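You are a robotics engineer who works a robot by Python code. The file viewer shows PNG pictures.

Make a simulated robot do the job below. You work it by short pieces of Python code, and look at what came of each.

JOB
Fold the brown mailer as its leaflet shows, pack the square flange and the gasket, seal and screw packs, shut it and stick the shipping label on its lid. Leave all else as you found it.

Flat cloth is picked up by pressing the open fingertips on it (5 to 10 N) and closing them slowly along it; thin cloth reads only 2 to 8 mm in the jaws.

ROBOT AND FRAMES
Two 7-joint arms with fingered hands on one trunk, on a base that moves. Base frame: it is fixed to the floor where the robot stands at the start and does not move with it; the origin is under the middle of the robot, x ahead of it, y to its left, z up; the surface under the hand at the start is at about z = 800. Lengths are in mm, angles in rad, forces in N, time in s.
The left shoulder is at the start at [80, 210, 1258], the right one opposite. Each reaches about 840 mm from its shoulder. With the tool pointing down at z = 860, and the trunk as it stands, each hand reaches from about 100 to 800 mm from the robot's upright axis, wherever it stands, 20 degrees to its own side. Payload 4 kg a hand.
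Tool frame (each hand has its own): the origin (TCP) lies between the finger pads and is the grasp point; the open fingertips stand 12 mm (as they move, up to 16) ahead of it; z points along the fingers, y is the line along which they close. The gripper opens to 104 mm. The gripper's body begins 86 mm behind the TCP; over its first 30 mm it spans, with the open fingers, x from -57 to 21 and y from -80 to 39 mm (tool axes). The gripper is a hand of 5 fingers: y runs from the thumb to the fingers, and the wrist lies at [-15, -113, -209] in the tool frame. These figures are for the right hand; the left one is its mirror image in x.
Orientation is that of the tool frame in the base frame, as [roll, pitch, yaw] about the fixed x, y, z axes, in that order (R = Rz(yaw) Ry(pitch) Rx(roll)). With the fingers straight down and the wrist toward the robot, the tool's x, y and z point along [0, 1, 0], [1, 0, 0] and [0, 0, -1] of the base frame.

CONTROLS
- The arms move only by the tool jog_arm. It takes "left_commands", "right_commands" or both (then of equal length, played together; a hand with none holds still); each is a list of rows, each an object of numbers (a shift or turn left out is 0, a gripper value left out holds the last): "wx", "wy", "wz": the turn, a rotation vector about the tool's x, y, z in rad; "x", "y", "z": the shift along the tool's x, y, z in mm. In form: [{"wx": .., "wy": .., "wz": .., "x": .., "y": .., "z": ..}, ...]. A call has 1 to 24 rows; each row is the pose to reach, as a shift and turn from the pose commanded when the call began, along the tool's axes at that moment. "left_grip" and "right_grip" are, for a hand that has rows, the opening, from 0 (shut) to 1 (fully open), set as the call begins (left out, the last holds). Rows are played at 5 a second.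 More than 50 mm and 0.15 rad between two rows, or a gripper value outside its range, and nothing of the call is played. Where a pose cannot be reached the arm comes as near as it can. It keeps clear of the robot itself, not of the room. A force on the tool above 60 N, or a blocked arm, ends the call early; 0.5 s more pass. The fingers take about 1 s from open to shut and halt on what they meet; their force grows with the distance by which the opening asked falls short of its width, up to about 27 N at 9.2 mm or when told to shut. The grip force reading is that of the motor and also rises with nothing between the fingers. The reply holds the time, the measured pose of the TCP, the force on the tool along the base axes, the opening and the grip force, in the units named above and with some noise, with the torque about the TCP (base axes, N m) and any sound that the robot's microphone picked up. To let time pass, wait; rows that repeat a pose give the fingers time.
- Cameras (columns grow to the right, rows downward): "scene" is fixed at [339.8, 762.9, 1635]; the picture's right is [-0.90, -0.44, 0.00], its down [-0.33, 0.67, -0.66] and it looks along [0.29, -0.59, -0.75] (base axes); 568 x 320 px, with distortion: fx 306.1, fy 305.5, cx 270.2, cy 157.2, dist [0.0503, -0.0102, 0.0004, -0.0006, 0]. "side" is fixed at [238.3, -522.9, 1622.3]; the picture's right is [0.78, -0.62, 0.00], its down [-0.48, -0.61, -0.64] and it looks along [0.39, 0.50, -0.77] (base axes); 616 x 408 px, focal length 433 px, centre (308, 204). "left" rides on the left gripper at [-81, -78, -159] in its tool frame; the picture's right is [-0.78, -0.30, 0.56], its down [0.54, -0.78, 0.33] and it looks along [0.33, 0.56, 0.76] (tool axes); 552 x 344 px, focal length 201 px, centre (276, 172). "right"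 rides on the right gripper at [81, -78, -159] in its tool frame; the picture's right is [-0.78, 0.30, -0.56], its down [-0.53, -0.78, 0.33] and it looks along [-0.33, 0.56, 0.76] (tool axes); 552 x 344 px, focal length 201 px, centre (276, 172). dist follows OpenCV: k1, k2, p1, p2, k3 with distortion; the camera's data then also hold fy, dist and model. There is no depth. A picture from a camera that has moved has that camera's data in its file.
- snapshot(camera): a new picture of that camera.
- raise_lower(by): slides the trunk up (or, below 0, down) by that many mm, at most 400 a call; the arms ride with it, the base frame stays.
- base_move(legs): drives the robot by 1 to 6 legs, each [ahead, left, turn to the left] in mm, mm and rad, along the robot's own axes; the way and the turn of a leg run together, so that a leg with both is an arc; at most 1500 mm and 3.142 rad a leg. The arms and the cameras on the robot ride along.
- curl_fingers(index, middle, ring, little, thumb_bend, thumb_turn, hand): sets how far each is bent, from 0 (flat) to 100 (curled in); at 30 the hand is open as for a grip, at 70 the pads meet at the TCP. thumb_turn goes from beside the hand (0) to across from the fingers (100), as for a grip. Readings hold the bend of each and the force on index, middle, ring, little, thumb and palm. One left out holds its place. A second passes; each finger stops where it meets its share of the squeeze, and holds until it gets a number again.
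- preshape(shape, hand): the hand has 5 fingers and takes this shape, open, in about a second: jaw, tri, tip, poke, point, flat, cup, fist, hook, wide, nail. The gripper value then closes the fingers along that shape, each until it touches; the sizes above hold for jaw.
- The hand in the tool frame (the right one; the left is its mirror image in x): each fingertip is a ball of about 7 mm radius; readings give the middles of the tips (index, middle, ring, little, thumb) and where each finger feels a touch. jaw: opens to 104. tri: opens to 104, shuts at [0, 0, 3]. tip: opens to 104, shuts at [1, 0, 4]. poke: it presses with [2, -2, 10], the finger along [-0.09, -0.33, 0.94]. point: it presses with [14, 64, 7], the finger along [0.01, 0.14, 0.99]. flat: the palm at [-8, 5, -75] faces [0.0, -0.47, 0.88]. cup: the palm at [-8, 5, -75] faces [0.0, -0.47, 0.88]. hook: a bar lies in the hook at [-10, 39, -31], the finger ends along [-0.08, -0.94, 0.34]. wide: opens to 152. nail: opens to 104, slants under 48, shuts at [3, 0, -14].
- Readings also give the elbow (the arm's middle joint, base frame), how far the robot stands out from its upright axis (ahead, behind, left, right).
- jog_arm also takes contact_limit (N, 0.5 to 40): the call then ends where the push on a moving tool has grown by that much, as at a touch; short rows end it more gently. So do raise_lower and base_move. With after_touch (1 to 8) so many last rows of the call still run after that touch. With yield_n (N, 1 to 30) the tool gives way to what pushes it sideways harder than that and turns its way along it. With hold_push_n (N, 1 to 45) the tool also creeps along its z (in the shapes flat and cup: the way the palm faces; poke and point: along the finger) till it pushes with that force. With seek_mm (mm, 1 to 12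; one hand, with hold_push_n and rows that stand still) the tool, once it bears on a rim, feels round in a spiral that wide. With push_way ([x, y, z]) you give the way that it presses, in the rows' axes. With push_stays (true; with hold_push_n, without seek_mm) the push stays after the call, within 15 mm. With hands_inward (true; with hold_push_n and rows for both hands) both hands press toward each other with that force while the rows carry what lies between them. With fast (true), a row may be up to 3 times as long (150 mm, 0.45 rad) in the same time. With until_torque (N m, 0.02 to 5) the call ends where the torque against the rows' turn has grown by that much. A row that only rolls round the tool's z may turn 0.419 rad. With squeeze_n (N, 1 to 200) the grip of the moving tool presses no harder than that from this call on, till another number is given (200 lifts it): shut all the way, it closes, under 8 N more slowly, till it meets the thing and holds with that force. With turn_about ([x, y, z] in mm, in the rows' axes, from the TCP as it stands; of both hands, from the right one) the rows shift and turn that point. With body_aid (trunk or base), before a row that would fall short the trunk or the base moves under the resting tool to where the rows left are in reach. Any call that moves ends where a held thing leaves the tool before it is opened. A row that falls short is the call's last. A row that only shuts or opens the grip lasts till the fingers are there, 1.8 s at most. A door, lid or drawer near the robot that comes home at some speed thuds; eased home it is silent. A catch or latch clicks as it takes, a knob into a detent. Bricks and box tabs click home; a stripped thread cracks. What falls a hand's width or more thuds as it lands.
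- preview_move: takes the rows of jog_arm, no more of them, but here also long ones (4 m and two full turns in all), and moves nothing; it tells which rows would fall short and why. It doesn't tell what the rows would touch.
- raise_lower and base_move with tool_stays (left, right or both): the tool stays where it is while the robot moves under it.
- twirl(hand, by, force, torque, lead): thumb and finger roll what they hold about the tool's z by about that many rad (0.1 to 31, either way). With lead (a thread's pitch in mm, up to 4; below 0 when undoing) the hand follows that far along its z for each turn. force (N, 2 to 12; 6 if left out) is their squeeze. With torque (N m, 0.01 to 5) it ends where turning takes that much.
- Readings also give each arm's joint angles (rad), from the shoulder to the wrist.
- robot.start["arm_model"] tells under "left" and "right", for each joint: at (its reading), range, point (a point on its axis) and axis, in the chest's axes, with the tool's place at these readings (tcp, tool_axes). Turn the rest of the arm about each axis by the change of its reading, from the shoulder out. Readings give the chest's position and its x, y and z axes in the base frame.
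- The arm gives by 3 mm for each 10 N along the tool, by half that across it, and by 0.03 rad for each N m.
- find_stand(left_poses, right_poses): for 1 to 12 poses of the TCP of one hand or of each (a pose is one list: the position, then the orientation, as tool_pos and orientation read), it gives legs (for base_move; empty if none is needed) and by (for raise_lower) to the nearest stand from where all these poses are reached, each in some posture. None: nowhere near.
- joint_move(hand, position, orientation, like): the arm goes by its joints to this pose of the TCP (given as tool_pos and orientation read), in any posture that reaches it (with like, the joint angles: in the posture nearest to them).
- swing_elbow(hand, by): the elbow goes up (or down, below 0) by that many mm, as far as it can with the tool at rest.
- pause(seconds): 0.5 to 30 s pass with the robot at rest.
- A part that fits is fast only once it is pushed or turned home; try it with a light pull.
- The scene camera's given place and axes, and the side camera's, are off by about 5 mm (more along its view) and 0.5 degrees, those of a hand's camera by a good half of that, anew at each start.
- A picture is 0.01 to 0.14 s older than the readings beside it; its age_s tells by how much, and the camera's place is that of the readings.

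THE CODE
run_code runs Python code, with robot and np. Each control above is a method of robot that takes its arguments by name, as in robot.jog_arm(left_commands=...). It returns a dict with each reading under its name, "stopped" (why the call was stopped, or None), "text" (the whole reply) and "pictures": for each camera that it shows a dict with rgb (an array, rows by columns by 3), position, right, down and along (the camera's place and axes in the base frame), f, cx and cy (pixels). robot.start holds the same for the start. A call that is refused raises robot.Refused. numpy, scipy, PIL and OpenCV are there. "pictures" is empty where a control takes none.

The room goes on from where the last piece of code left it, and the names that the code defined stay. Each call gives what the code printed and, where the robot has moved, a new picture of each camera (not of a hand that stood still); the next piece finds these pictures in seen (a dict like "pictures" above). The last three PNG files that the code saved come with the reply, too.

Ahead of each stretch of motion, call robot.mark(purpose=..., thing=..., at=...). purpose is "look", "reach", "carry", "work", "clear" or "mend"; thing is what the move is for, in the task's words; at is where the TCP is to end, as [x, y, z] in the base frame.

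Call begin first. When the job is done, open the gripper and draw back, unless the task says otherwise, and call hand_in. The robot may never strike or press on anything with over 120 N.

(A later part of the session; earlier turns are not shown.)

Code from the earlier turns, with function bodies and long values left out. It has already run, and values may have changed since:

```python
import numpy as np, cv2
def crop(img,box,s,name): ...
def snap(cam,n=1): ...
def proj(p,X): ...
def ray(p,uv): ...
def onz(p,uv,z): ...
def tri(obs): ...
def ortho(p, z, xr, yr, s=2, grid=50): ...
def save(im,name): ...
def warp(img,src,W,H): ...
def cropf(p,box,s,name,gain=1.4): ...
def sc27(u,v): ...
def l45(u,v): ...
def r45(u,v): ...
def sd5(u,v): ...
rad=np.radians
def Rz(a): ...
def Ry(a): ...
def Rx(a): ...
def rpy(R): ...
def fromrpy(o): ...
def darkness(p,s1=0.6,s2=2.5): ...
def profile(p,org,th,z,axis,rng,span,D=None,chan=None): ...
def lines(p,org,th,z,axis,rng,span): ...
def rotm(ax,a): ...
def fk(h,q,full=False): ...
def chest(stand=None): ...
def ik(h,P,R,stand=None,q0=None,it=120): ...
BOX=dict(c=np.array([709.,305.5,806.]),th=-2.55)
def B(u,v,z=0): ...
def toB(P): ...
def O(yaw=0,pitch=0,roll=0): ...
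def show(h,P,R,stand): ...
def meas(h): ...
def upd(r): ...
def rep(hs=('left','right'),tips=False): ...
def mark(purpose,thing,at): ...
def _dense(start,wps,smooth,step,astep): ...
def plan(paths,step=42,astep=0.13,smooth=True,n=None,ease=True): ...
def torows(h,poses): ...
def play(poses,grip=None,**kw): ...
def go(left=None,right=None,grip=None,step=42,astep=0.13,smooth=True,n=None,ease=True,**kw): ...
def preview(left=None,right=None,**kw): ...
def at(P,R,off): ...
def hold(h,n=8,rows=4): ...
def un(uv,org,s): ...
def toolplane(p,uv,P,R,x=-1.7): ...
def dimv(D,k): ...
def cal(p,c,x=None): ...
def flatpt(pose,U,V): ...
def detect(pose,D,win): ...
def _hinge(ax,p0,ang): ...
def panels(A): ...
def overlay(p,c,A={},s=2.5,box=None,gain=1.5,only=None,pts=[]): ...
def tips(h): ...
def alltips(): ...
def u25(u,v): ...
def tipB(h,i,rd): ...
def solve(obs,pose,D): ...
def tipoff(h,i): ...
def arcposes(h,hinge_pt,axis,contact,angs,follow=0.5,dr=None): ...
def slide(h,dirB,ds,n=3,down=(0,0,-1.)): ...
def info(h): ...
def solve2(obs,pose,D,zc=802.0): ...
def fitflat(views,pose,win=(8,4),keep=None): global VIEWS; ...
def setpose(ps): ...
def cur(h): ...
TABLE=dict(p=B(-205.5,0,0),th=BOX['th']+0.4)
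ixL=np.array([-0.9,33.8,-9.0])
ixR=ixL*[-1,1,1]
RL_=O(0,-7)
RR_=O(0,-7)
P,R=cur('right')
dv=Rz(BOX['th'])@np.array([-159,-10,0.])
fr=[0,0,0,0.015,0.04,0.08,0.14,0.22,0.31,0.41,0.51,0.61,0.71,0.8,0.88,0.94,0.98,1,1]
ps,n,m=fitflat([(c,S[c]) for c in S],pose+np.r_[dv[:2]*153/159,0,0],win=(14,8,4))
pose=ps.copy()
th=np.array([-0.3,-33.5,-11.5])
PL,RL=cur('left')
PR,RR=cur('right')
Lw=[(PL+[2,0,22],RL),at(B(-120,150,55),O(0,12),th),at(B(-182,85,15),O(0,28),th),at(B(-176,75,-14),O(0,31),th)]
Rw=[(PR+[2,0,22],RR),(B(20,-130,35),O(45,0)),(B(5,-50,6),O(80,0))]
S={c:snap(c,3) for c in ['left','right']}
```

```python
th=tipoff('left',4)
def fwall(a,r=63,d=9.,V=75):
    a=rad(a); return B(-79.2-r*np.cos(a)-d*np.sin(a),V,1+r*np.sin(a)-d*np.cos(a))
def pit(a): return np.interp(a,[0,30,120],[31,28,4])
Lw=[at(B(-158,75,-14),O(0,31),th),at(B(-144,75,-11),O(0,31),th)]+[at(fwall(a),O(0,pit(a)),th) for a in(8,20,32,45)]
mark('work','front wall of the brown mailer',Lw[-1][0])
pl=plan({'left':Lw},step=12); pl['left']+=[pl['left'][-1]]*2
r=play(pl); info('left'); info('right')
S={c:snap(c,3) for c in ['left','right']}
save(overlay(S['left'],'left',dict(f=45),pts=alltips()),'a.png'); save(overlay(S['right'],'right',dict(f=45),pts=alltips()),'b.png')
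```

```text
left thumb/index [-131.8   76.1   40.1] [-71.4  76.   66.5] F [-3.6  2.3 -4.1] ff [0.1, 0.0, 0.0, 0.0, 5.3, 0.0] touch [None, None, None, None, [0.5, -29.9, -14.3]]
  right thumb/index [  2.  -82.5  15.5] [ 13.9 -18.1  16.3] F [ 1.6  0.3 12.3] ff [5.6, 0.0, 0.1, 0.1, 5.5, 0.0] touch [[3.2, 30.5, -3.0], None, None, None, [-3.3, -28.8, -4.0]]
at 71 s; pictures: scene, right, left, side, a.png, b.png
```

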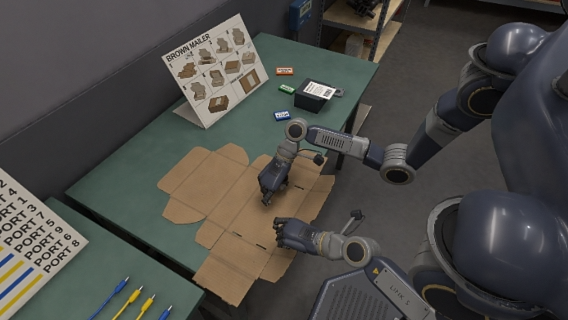

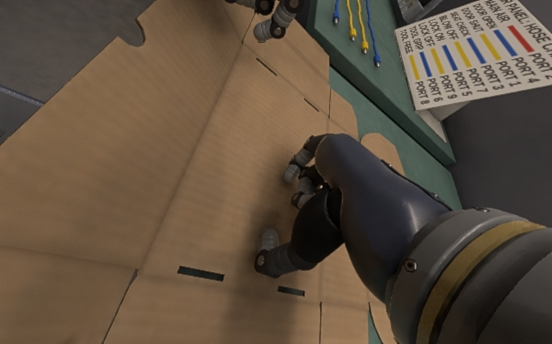

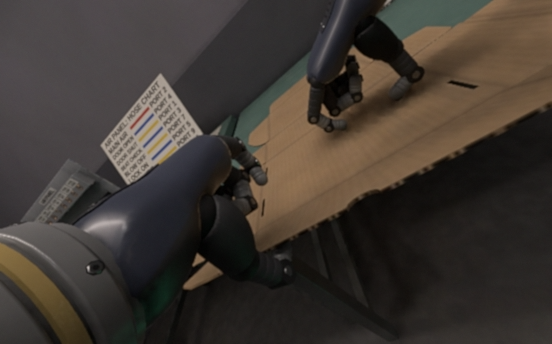

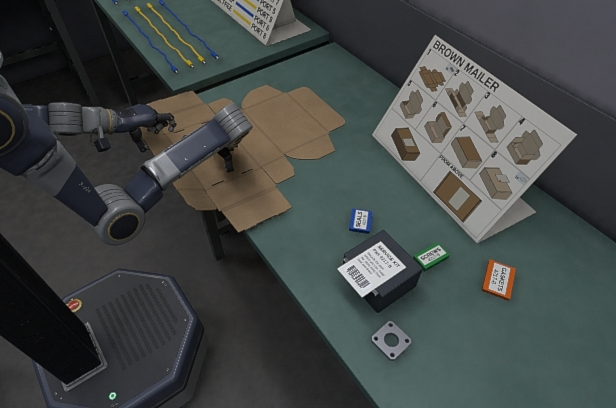

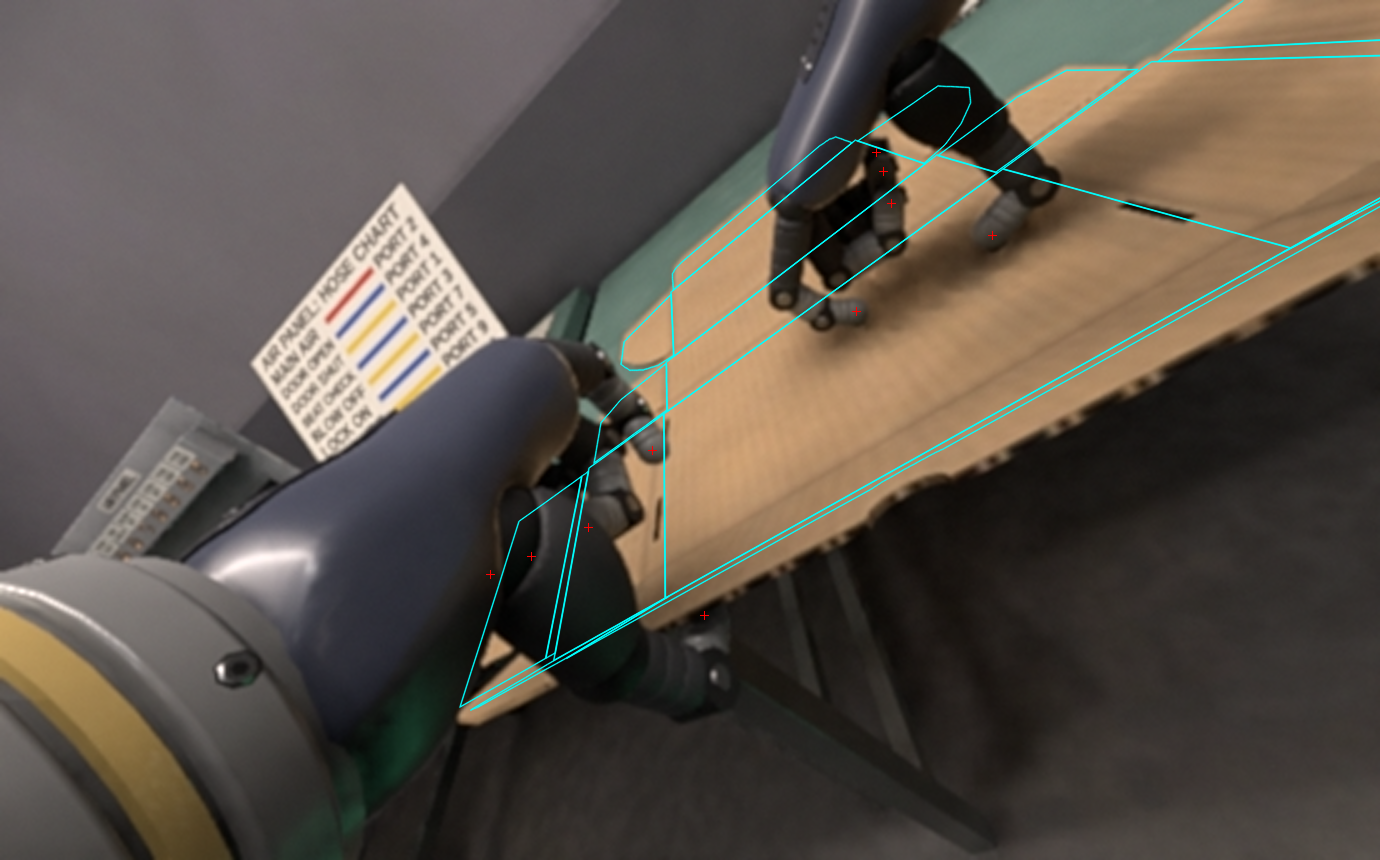

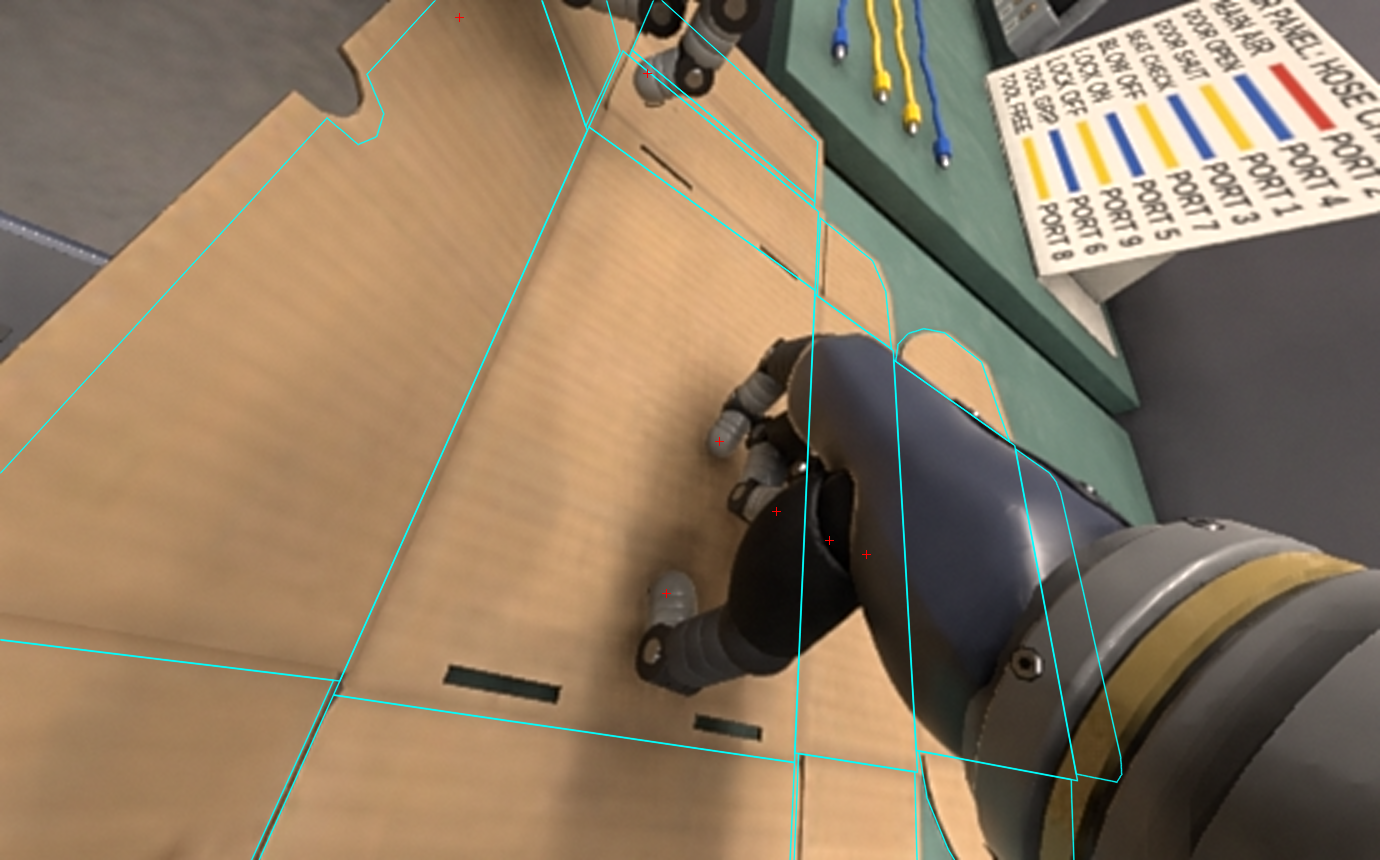

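```python
r=hold('right',22,5); info('right'); info('left')
Lw=[at(fwall(a,d=10,V=np.interp(a,[45,100],[75,48])),O(0,pit(a)),th) for a in(58,72,86,100)]
mark('work','front wall of the brown mailer',Lw[-1][0])
pl=plan({'left':Lw},step=14); pl['left']+=[pl['left'][-1]]*2
r=play(pl); info('left'); info('right')
S={c:snap(c,3) for c in ['left','right']}
save(overlay(S['left'],'left',dict(f=97),pts=alltips()),'a.png'); save(overlay(S['right'],'right',dict(f=97),pts=alltips()),'b.png')
```

```text
right thumb/index [  1.4 -83.5  10.7] [ 14.5 -17.9  10.7] F [ 0.3 -0.3 16.6] ff [9.3, 0.0, 0.0, 0.1, 9.3, 0.0] touch [[3.7, 30.9, -3.4], None, None, None, [-3.3, -29.4, -2.7]]
  left thumb/index [-131.    73.4   39.5] [-70.7  75.2  65.9] F [-1.8  1.4 -5.1] ff [0.0, 0.0, 0.1, 0.0, 4.5, 0.0] touch [None, None, None, None, [-2.4, -29.1, -14.9]]
  left thumb/index [-77.5  46.4  64.4] [-12.6  48.3  75.3] F [-3.6  2.2 -0.1] ff [0.1, 0.0, 0.0, 0.0, 3.5, 0.1] touch [None, None, None, None, [-0.6, -27.9, -9.4]]
  right thumb/index [  1.8 -83.7  10.3] [ 14.8 -18.1  10.3] F [ 0.1 -0.6 20.2] ff [9.4, 0.1, 0.0, 0.1, 11.6, 0.0] touch [[3.7, 30.9, -3.4], None, None, None, [-2.1, -30.2, -3.3]]
at 74 s; pictures: scene, right, left, side, a.png, b.png
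```

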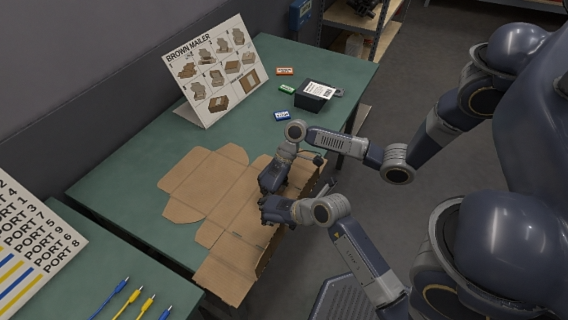

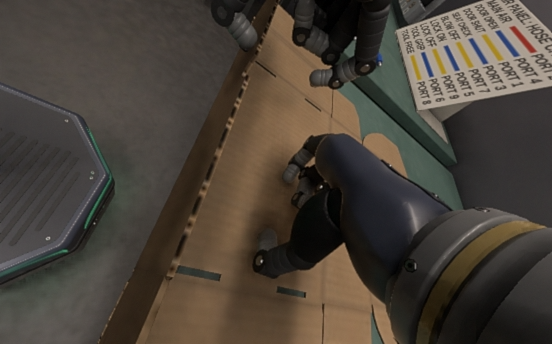

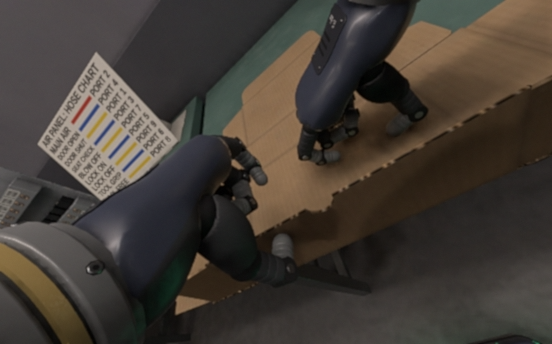

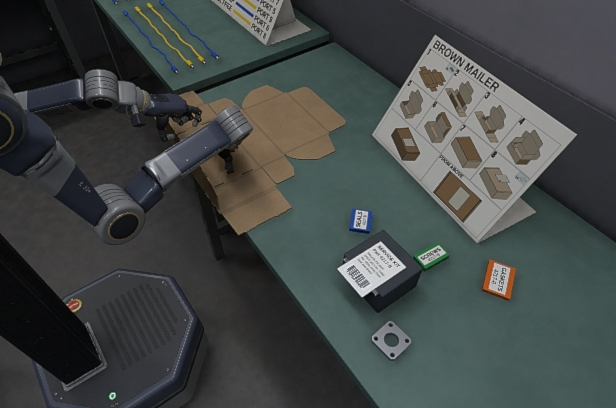

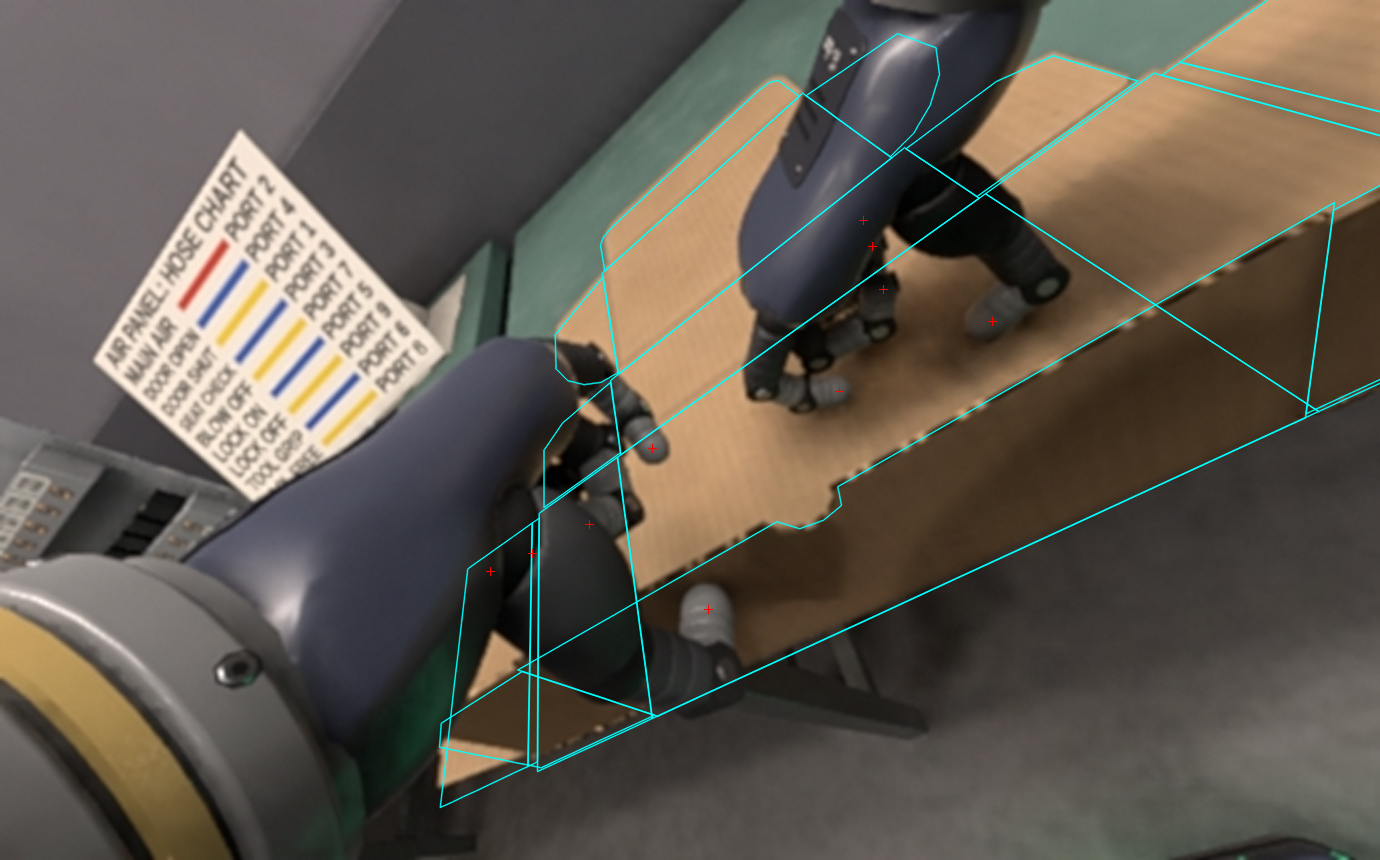

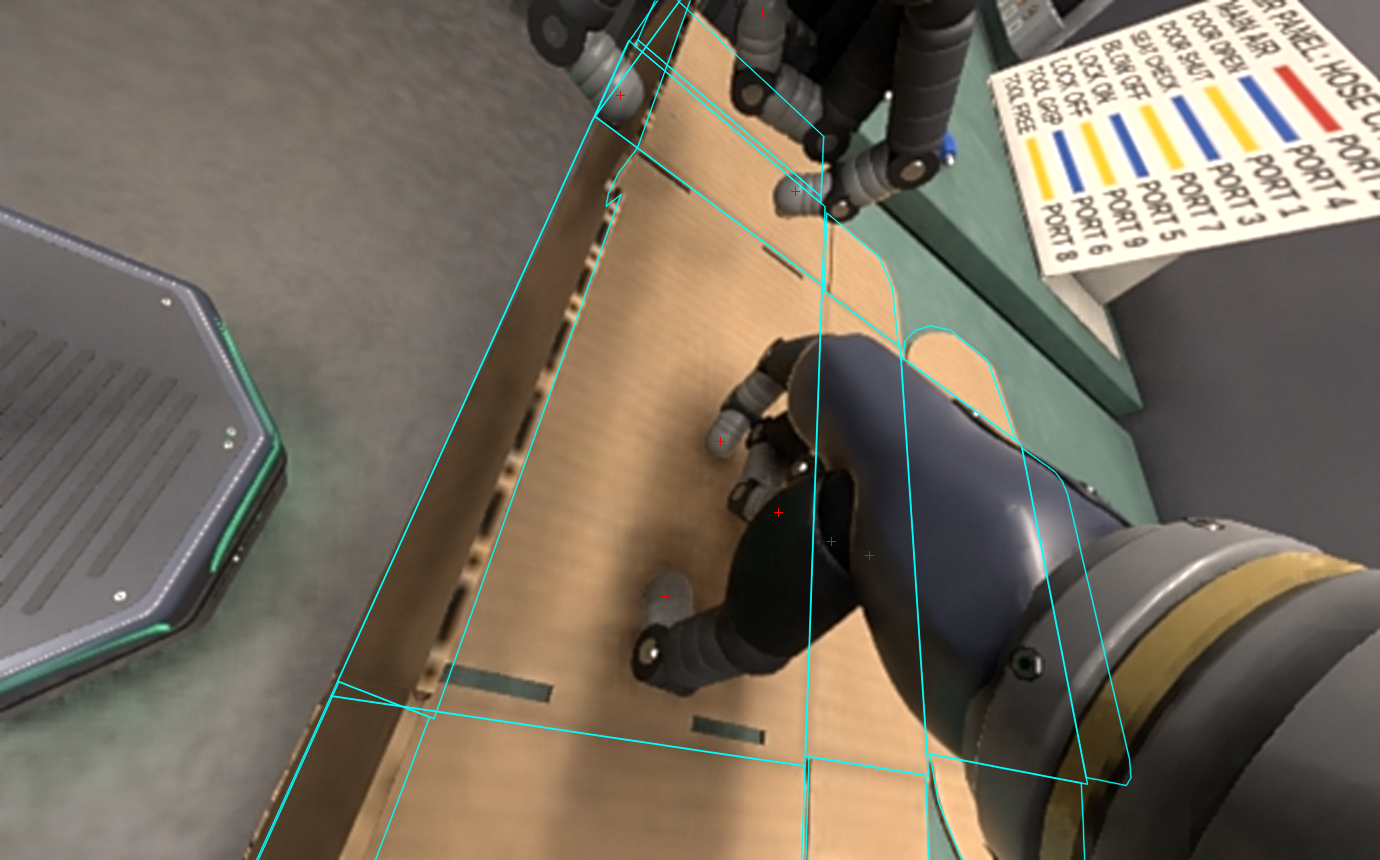

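```python
mark('work','front wall of the brown mailer',at(fwall(80,d=10,V=48),O(0,pit(85)),th)[0])
r=go(left=[at(fwall(90,d=10,V=48),O(0,pit(97)),th)],n=2); info('left')
r=go(left=[at(fwall(76,d=10,V=48),O(0,pit(94)),th)],n=2); info('left')
S={c:snap(c,3) for c in ['left','right','scene','side']}
kb=lambda o: (o[1]=='U' and o[3]>0) or (o[1]=='V' and o[4]>-79)
ps,n,m=fitflat([(c,S[c]) for c in S],pose,keep=kb); print(np.round(ps,2).tolist(),n,m); pose=ps.copy(); setpose(pose)
save(overlay(S['left'],'left',dict(f=80),pts=alltips()),'a.png'); save(overlay(S['right'],'right',dict(f=80),pts=alltips()),'b.png')
```

```text
left thumb/index [-90.7  45.3  64.7] [-25.7  48.5  75.2] F [-1.7  0.2 -0.7] ff [0.0, 0.0, 0.0, 0.1, 1.8, 0.0] touch [None, None, None, None, [-3.5, -27.2, -11.9]]
  left thumb/index [-106.    47.8   58.8] [-40.5  49.4  70.8] F [-1.1  0.6  0.9] ff [0.0, 0.1, 0.0, 0.1, 0.9, 0.1] touch [None, None, None, None, [-2.3, -27.0, -12.4]]
[574.19, 306.94, 802.05, -4.46] 92 0.1880252961960241
at 76 s; pictures: scene, left, side, a.png, b.png
```

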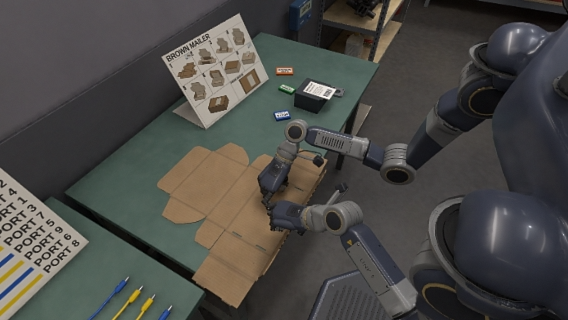

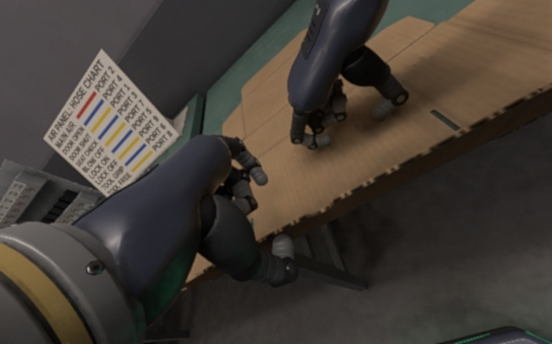

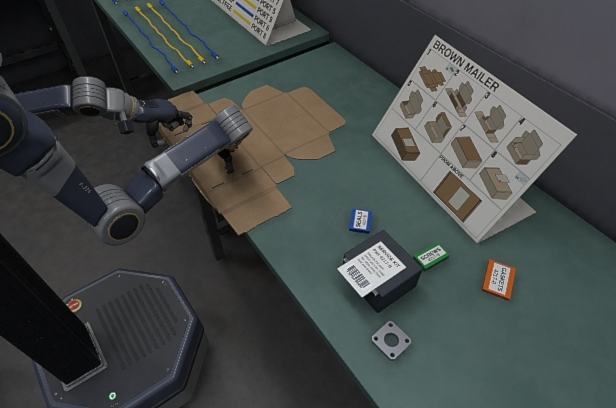

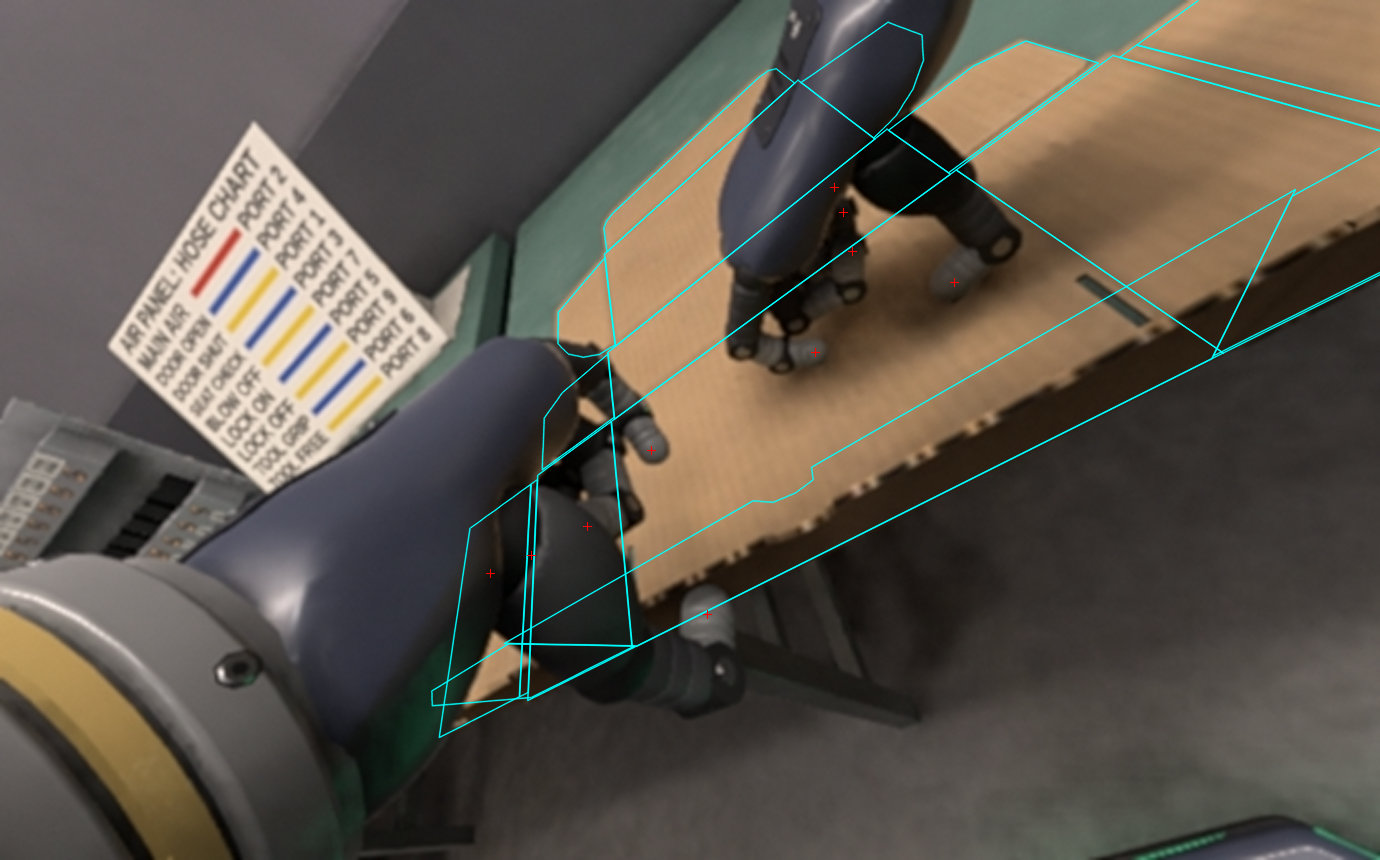

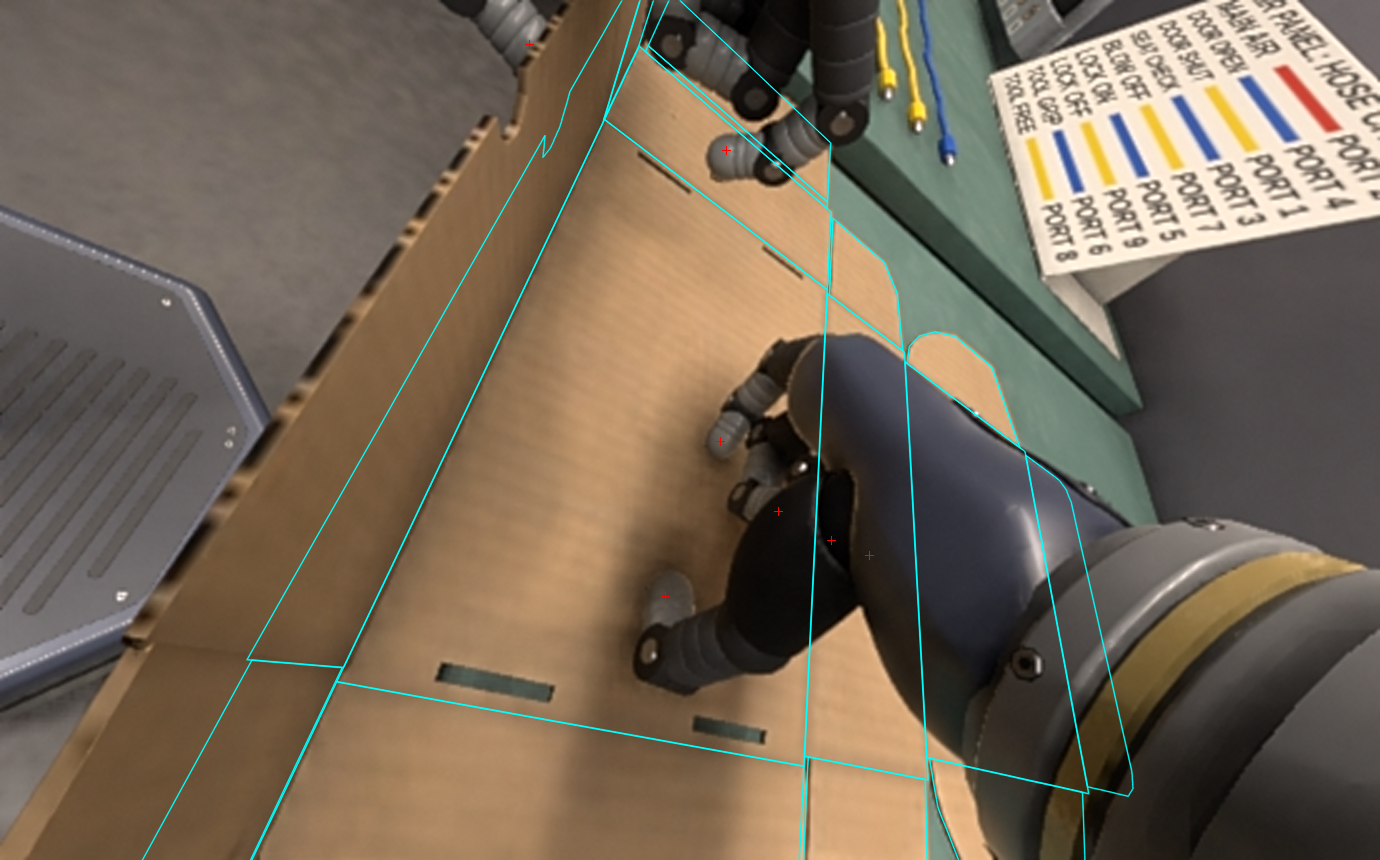

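```python
def edge_angle(p,c,uv,hinge,axis,zero,r):
    "angle(s) at which a pixel's ray cuts the cylinder of radius r round a hinge (box frame)"
    q=cal(p,c); o=toB(q['position'])-np.array(hinge,float); d=ray(q,uv)@Rz(BOX['th']); ax=np.array(axis,float); e1=np.array(zero,float); e2=np.cross(ax,e1)
    o2=np.array([o@e1,o@e2]); d2=np.array([d@e1,d@e2]); a=d2@d2; b=2*o2@d2; cc=o2@o2-r*r; D=b*b-4*a*cc
    if D<0: return None
    return [(round(float(np.degrees(np.arctan2(*(o2+t*d2)[::-1]))),1),round(float((o+t*d)@ax),1)) for t in((-b-np.sqrt(D))/2/a,(-b+np.sqrt(D))/2/a)]
FW=((-79.2,0,1),(0,1,0),(-1,0,0),77.5)
print(edge_angle(S['right'],'right',u25(300,380),*FW),edge_angle(S['left'],'left',u25(1100,370),*FW))
Lw=[at(fwall(a,d=10,V=50),O(0,p_),th) for a,p_ in((90,11),(105,8),(120,5),(133,3))]
mark('work','front wall of the brown mailer',Lw[-1][0])
pl=plan({'left':Lw},step=15); pl['left']+=[pl['left'][-1]]*4
r=play(pl); info('left'); info('right')
S={c:snap(c,3) for c in ['left','right']}
save(overlay(S['left'],'left',dict(f=130),pts=alltips()),'a.png'); save(overlay(S['right'],'right',dict(f=130),pts=alltips()),'b.png')
```

```text
[(70.8, -86.7), (-46.8, -36.1)] [(69.7, -76.5), (-129.4, -118.9)]
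  left thumb/index [-44.2  46.   54.8] [22.3 49.2 57.2] F [-5.2 -0.6  1.9] ff [0.0, 0.0, 0.1, 0.0, 5.0, 0.1] touch [None, None, None, None, [0.4, -30.5, -2.9]]
  right thumb/index [  1.1 -85.   10.5] [ 13.  -19.2  10.5] F [ 1.  -0.  20.7] ff [8.8, 0.1, 0.0, 0.1, 11.8, 0.0] touch [[4.2, 31.0, -3.1], None, None, None, [-2.9, -30.7, -4.1]]
at 78 s; pictures: scene, left, side, a.png, b.png
```

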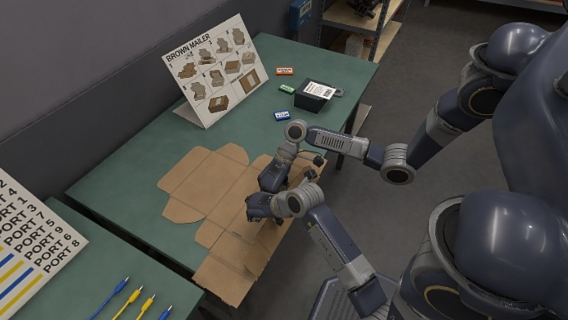

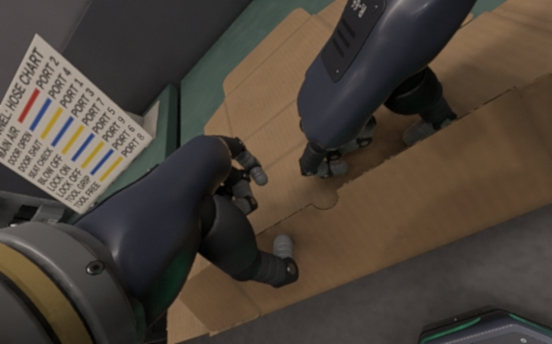

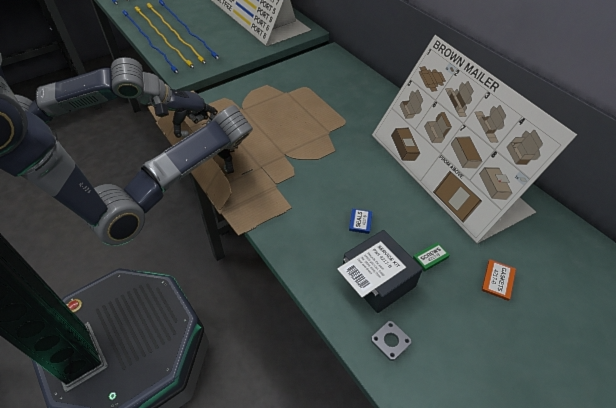

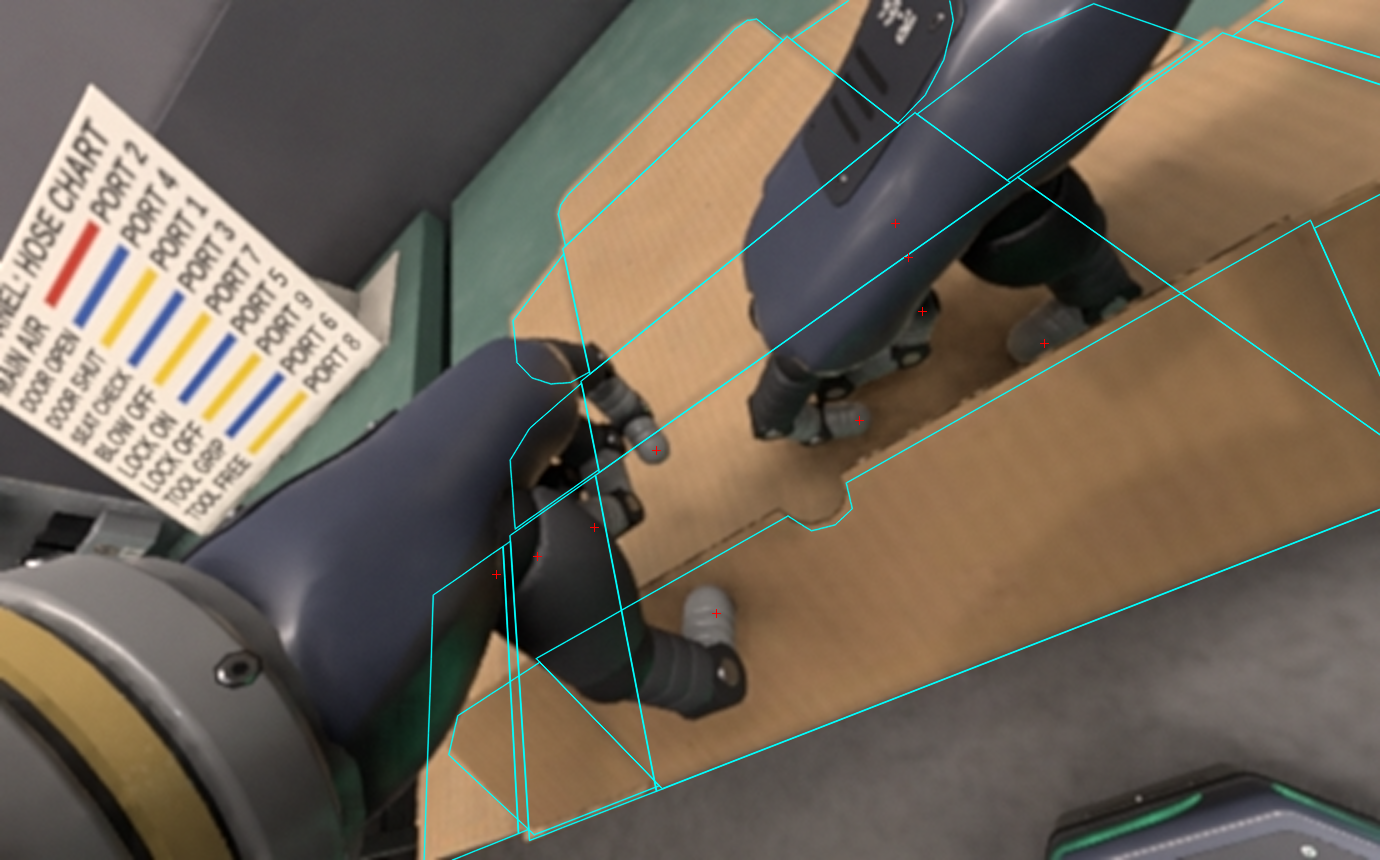

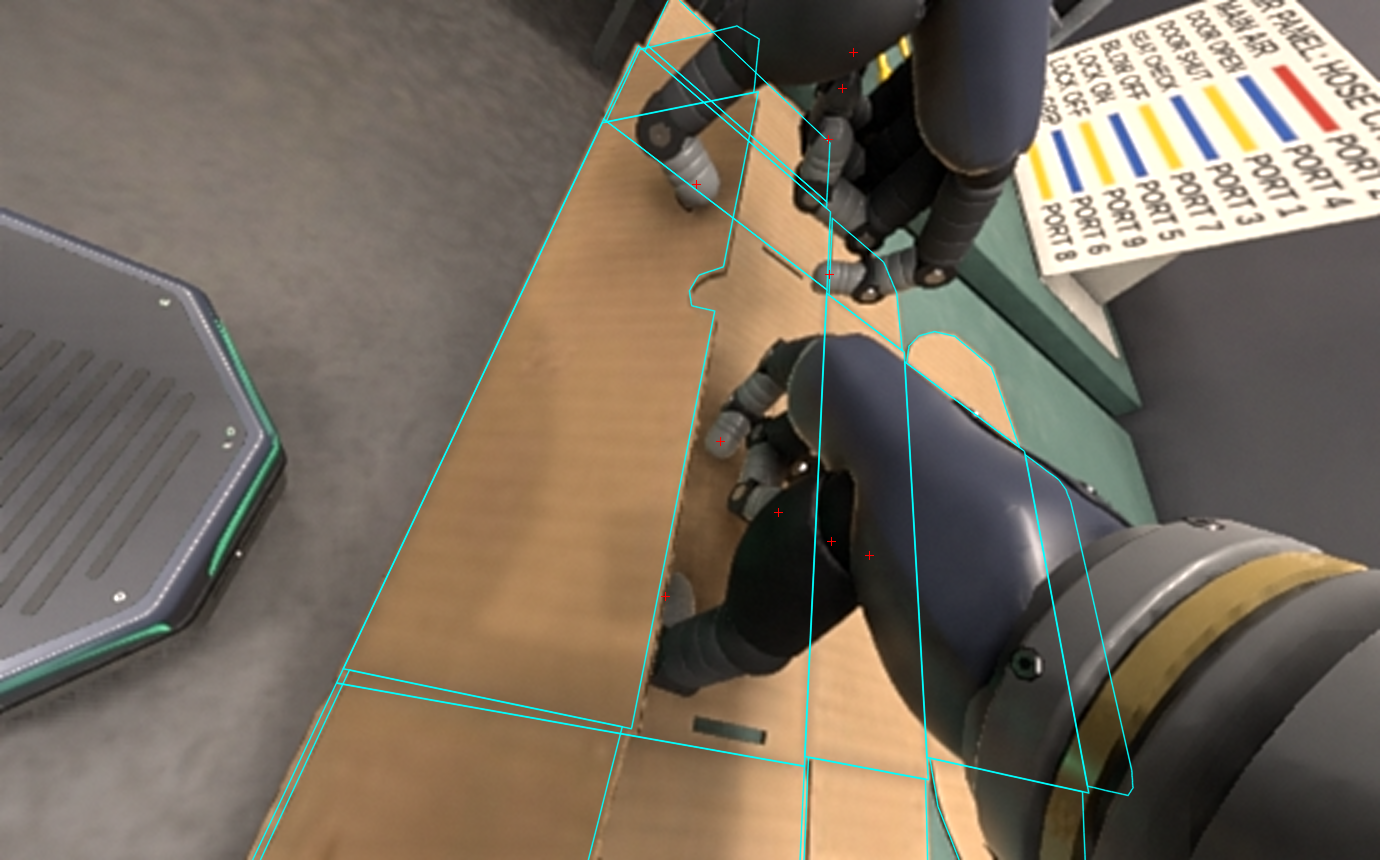

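```python
Lw=[at(fwall(a,d=10,V=50),O(0,p_),th) for a,p_ in((118,4),(102,5),(86,5),(70,5))]
mark('clear','front wall of the brown mailer',Lw[-1][0])
r=go(left=Lw,step=18); info('left')
S={c:snap(c,3) for c in ['left','right']}
save(overlay(S['left'],'left',dict(f=85),pts=alltips()),'a.png'); save(overlay(S['right'],'right',dict(f=85),pts=alltips()),'b.png')
```

```text
left thumb/index [-110.2   49.9   58.6] [-44.2  50.2  63.8] F [ 0.2 -0.9 -0.2] ff [0.0, 0.2, 0.0, 0.1, 0.1, 0.0] touch None
at 80 s; pictures: scene, left, side, a.png, b.png
```

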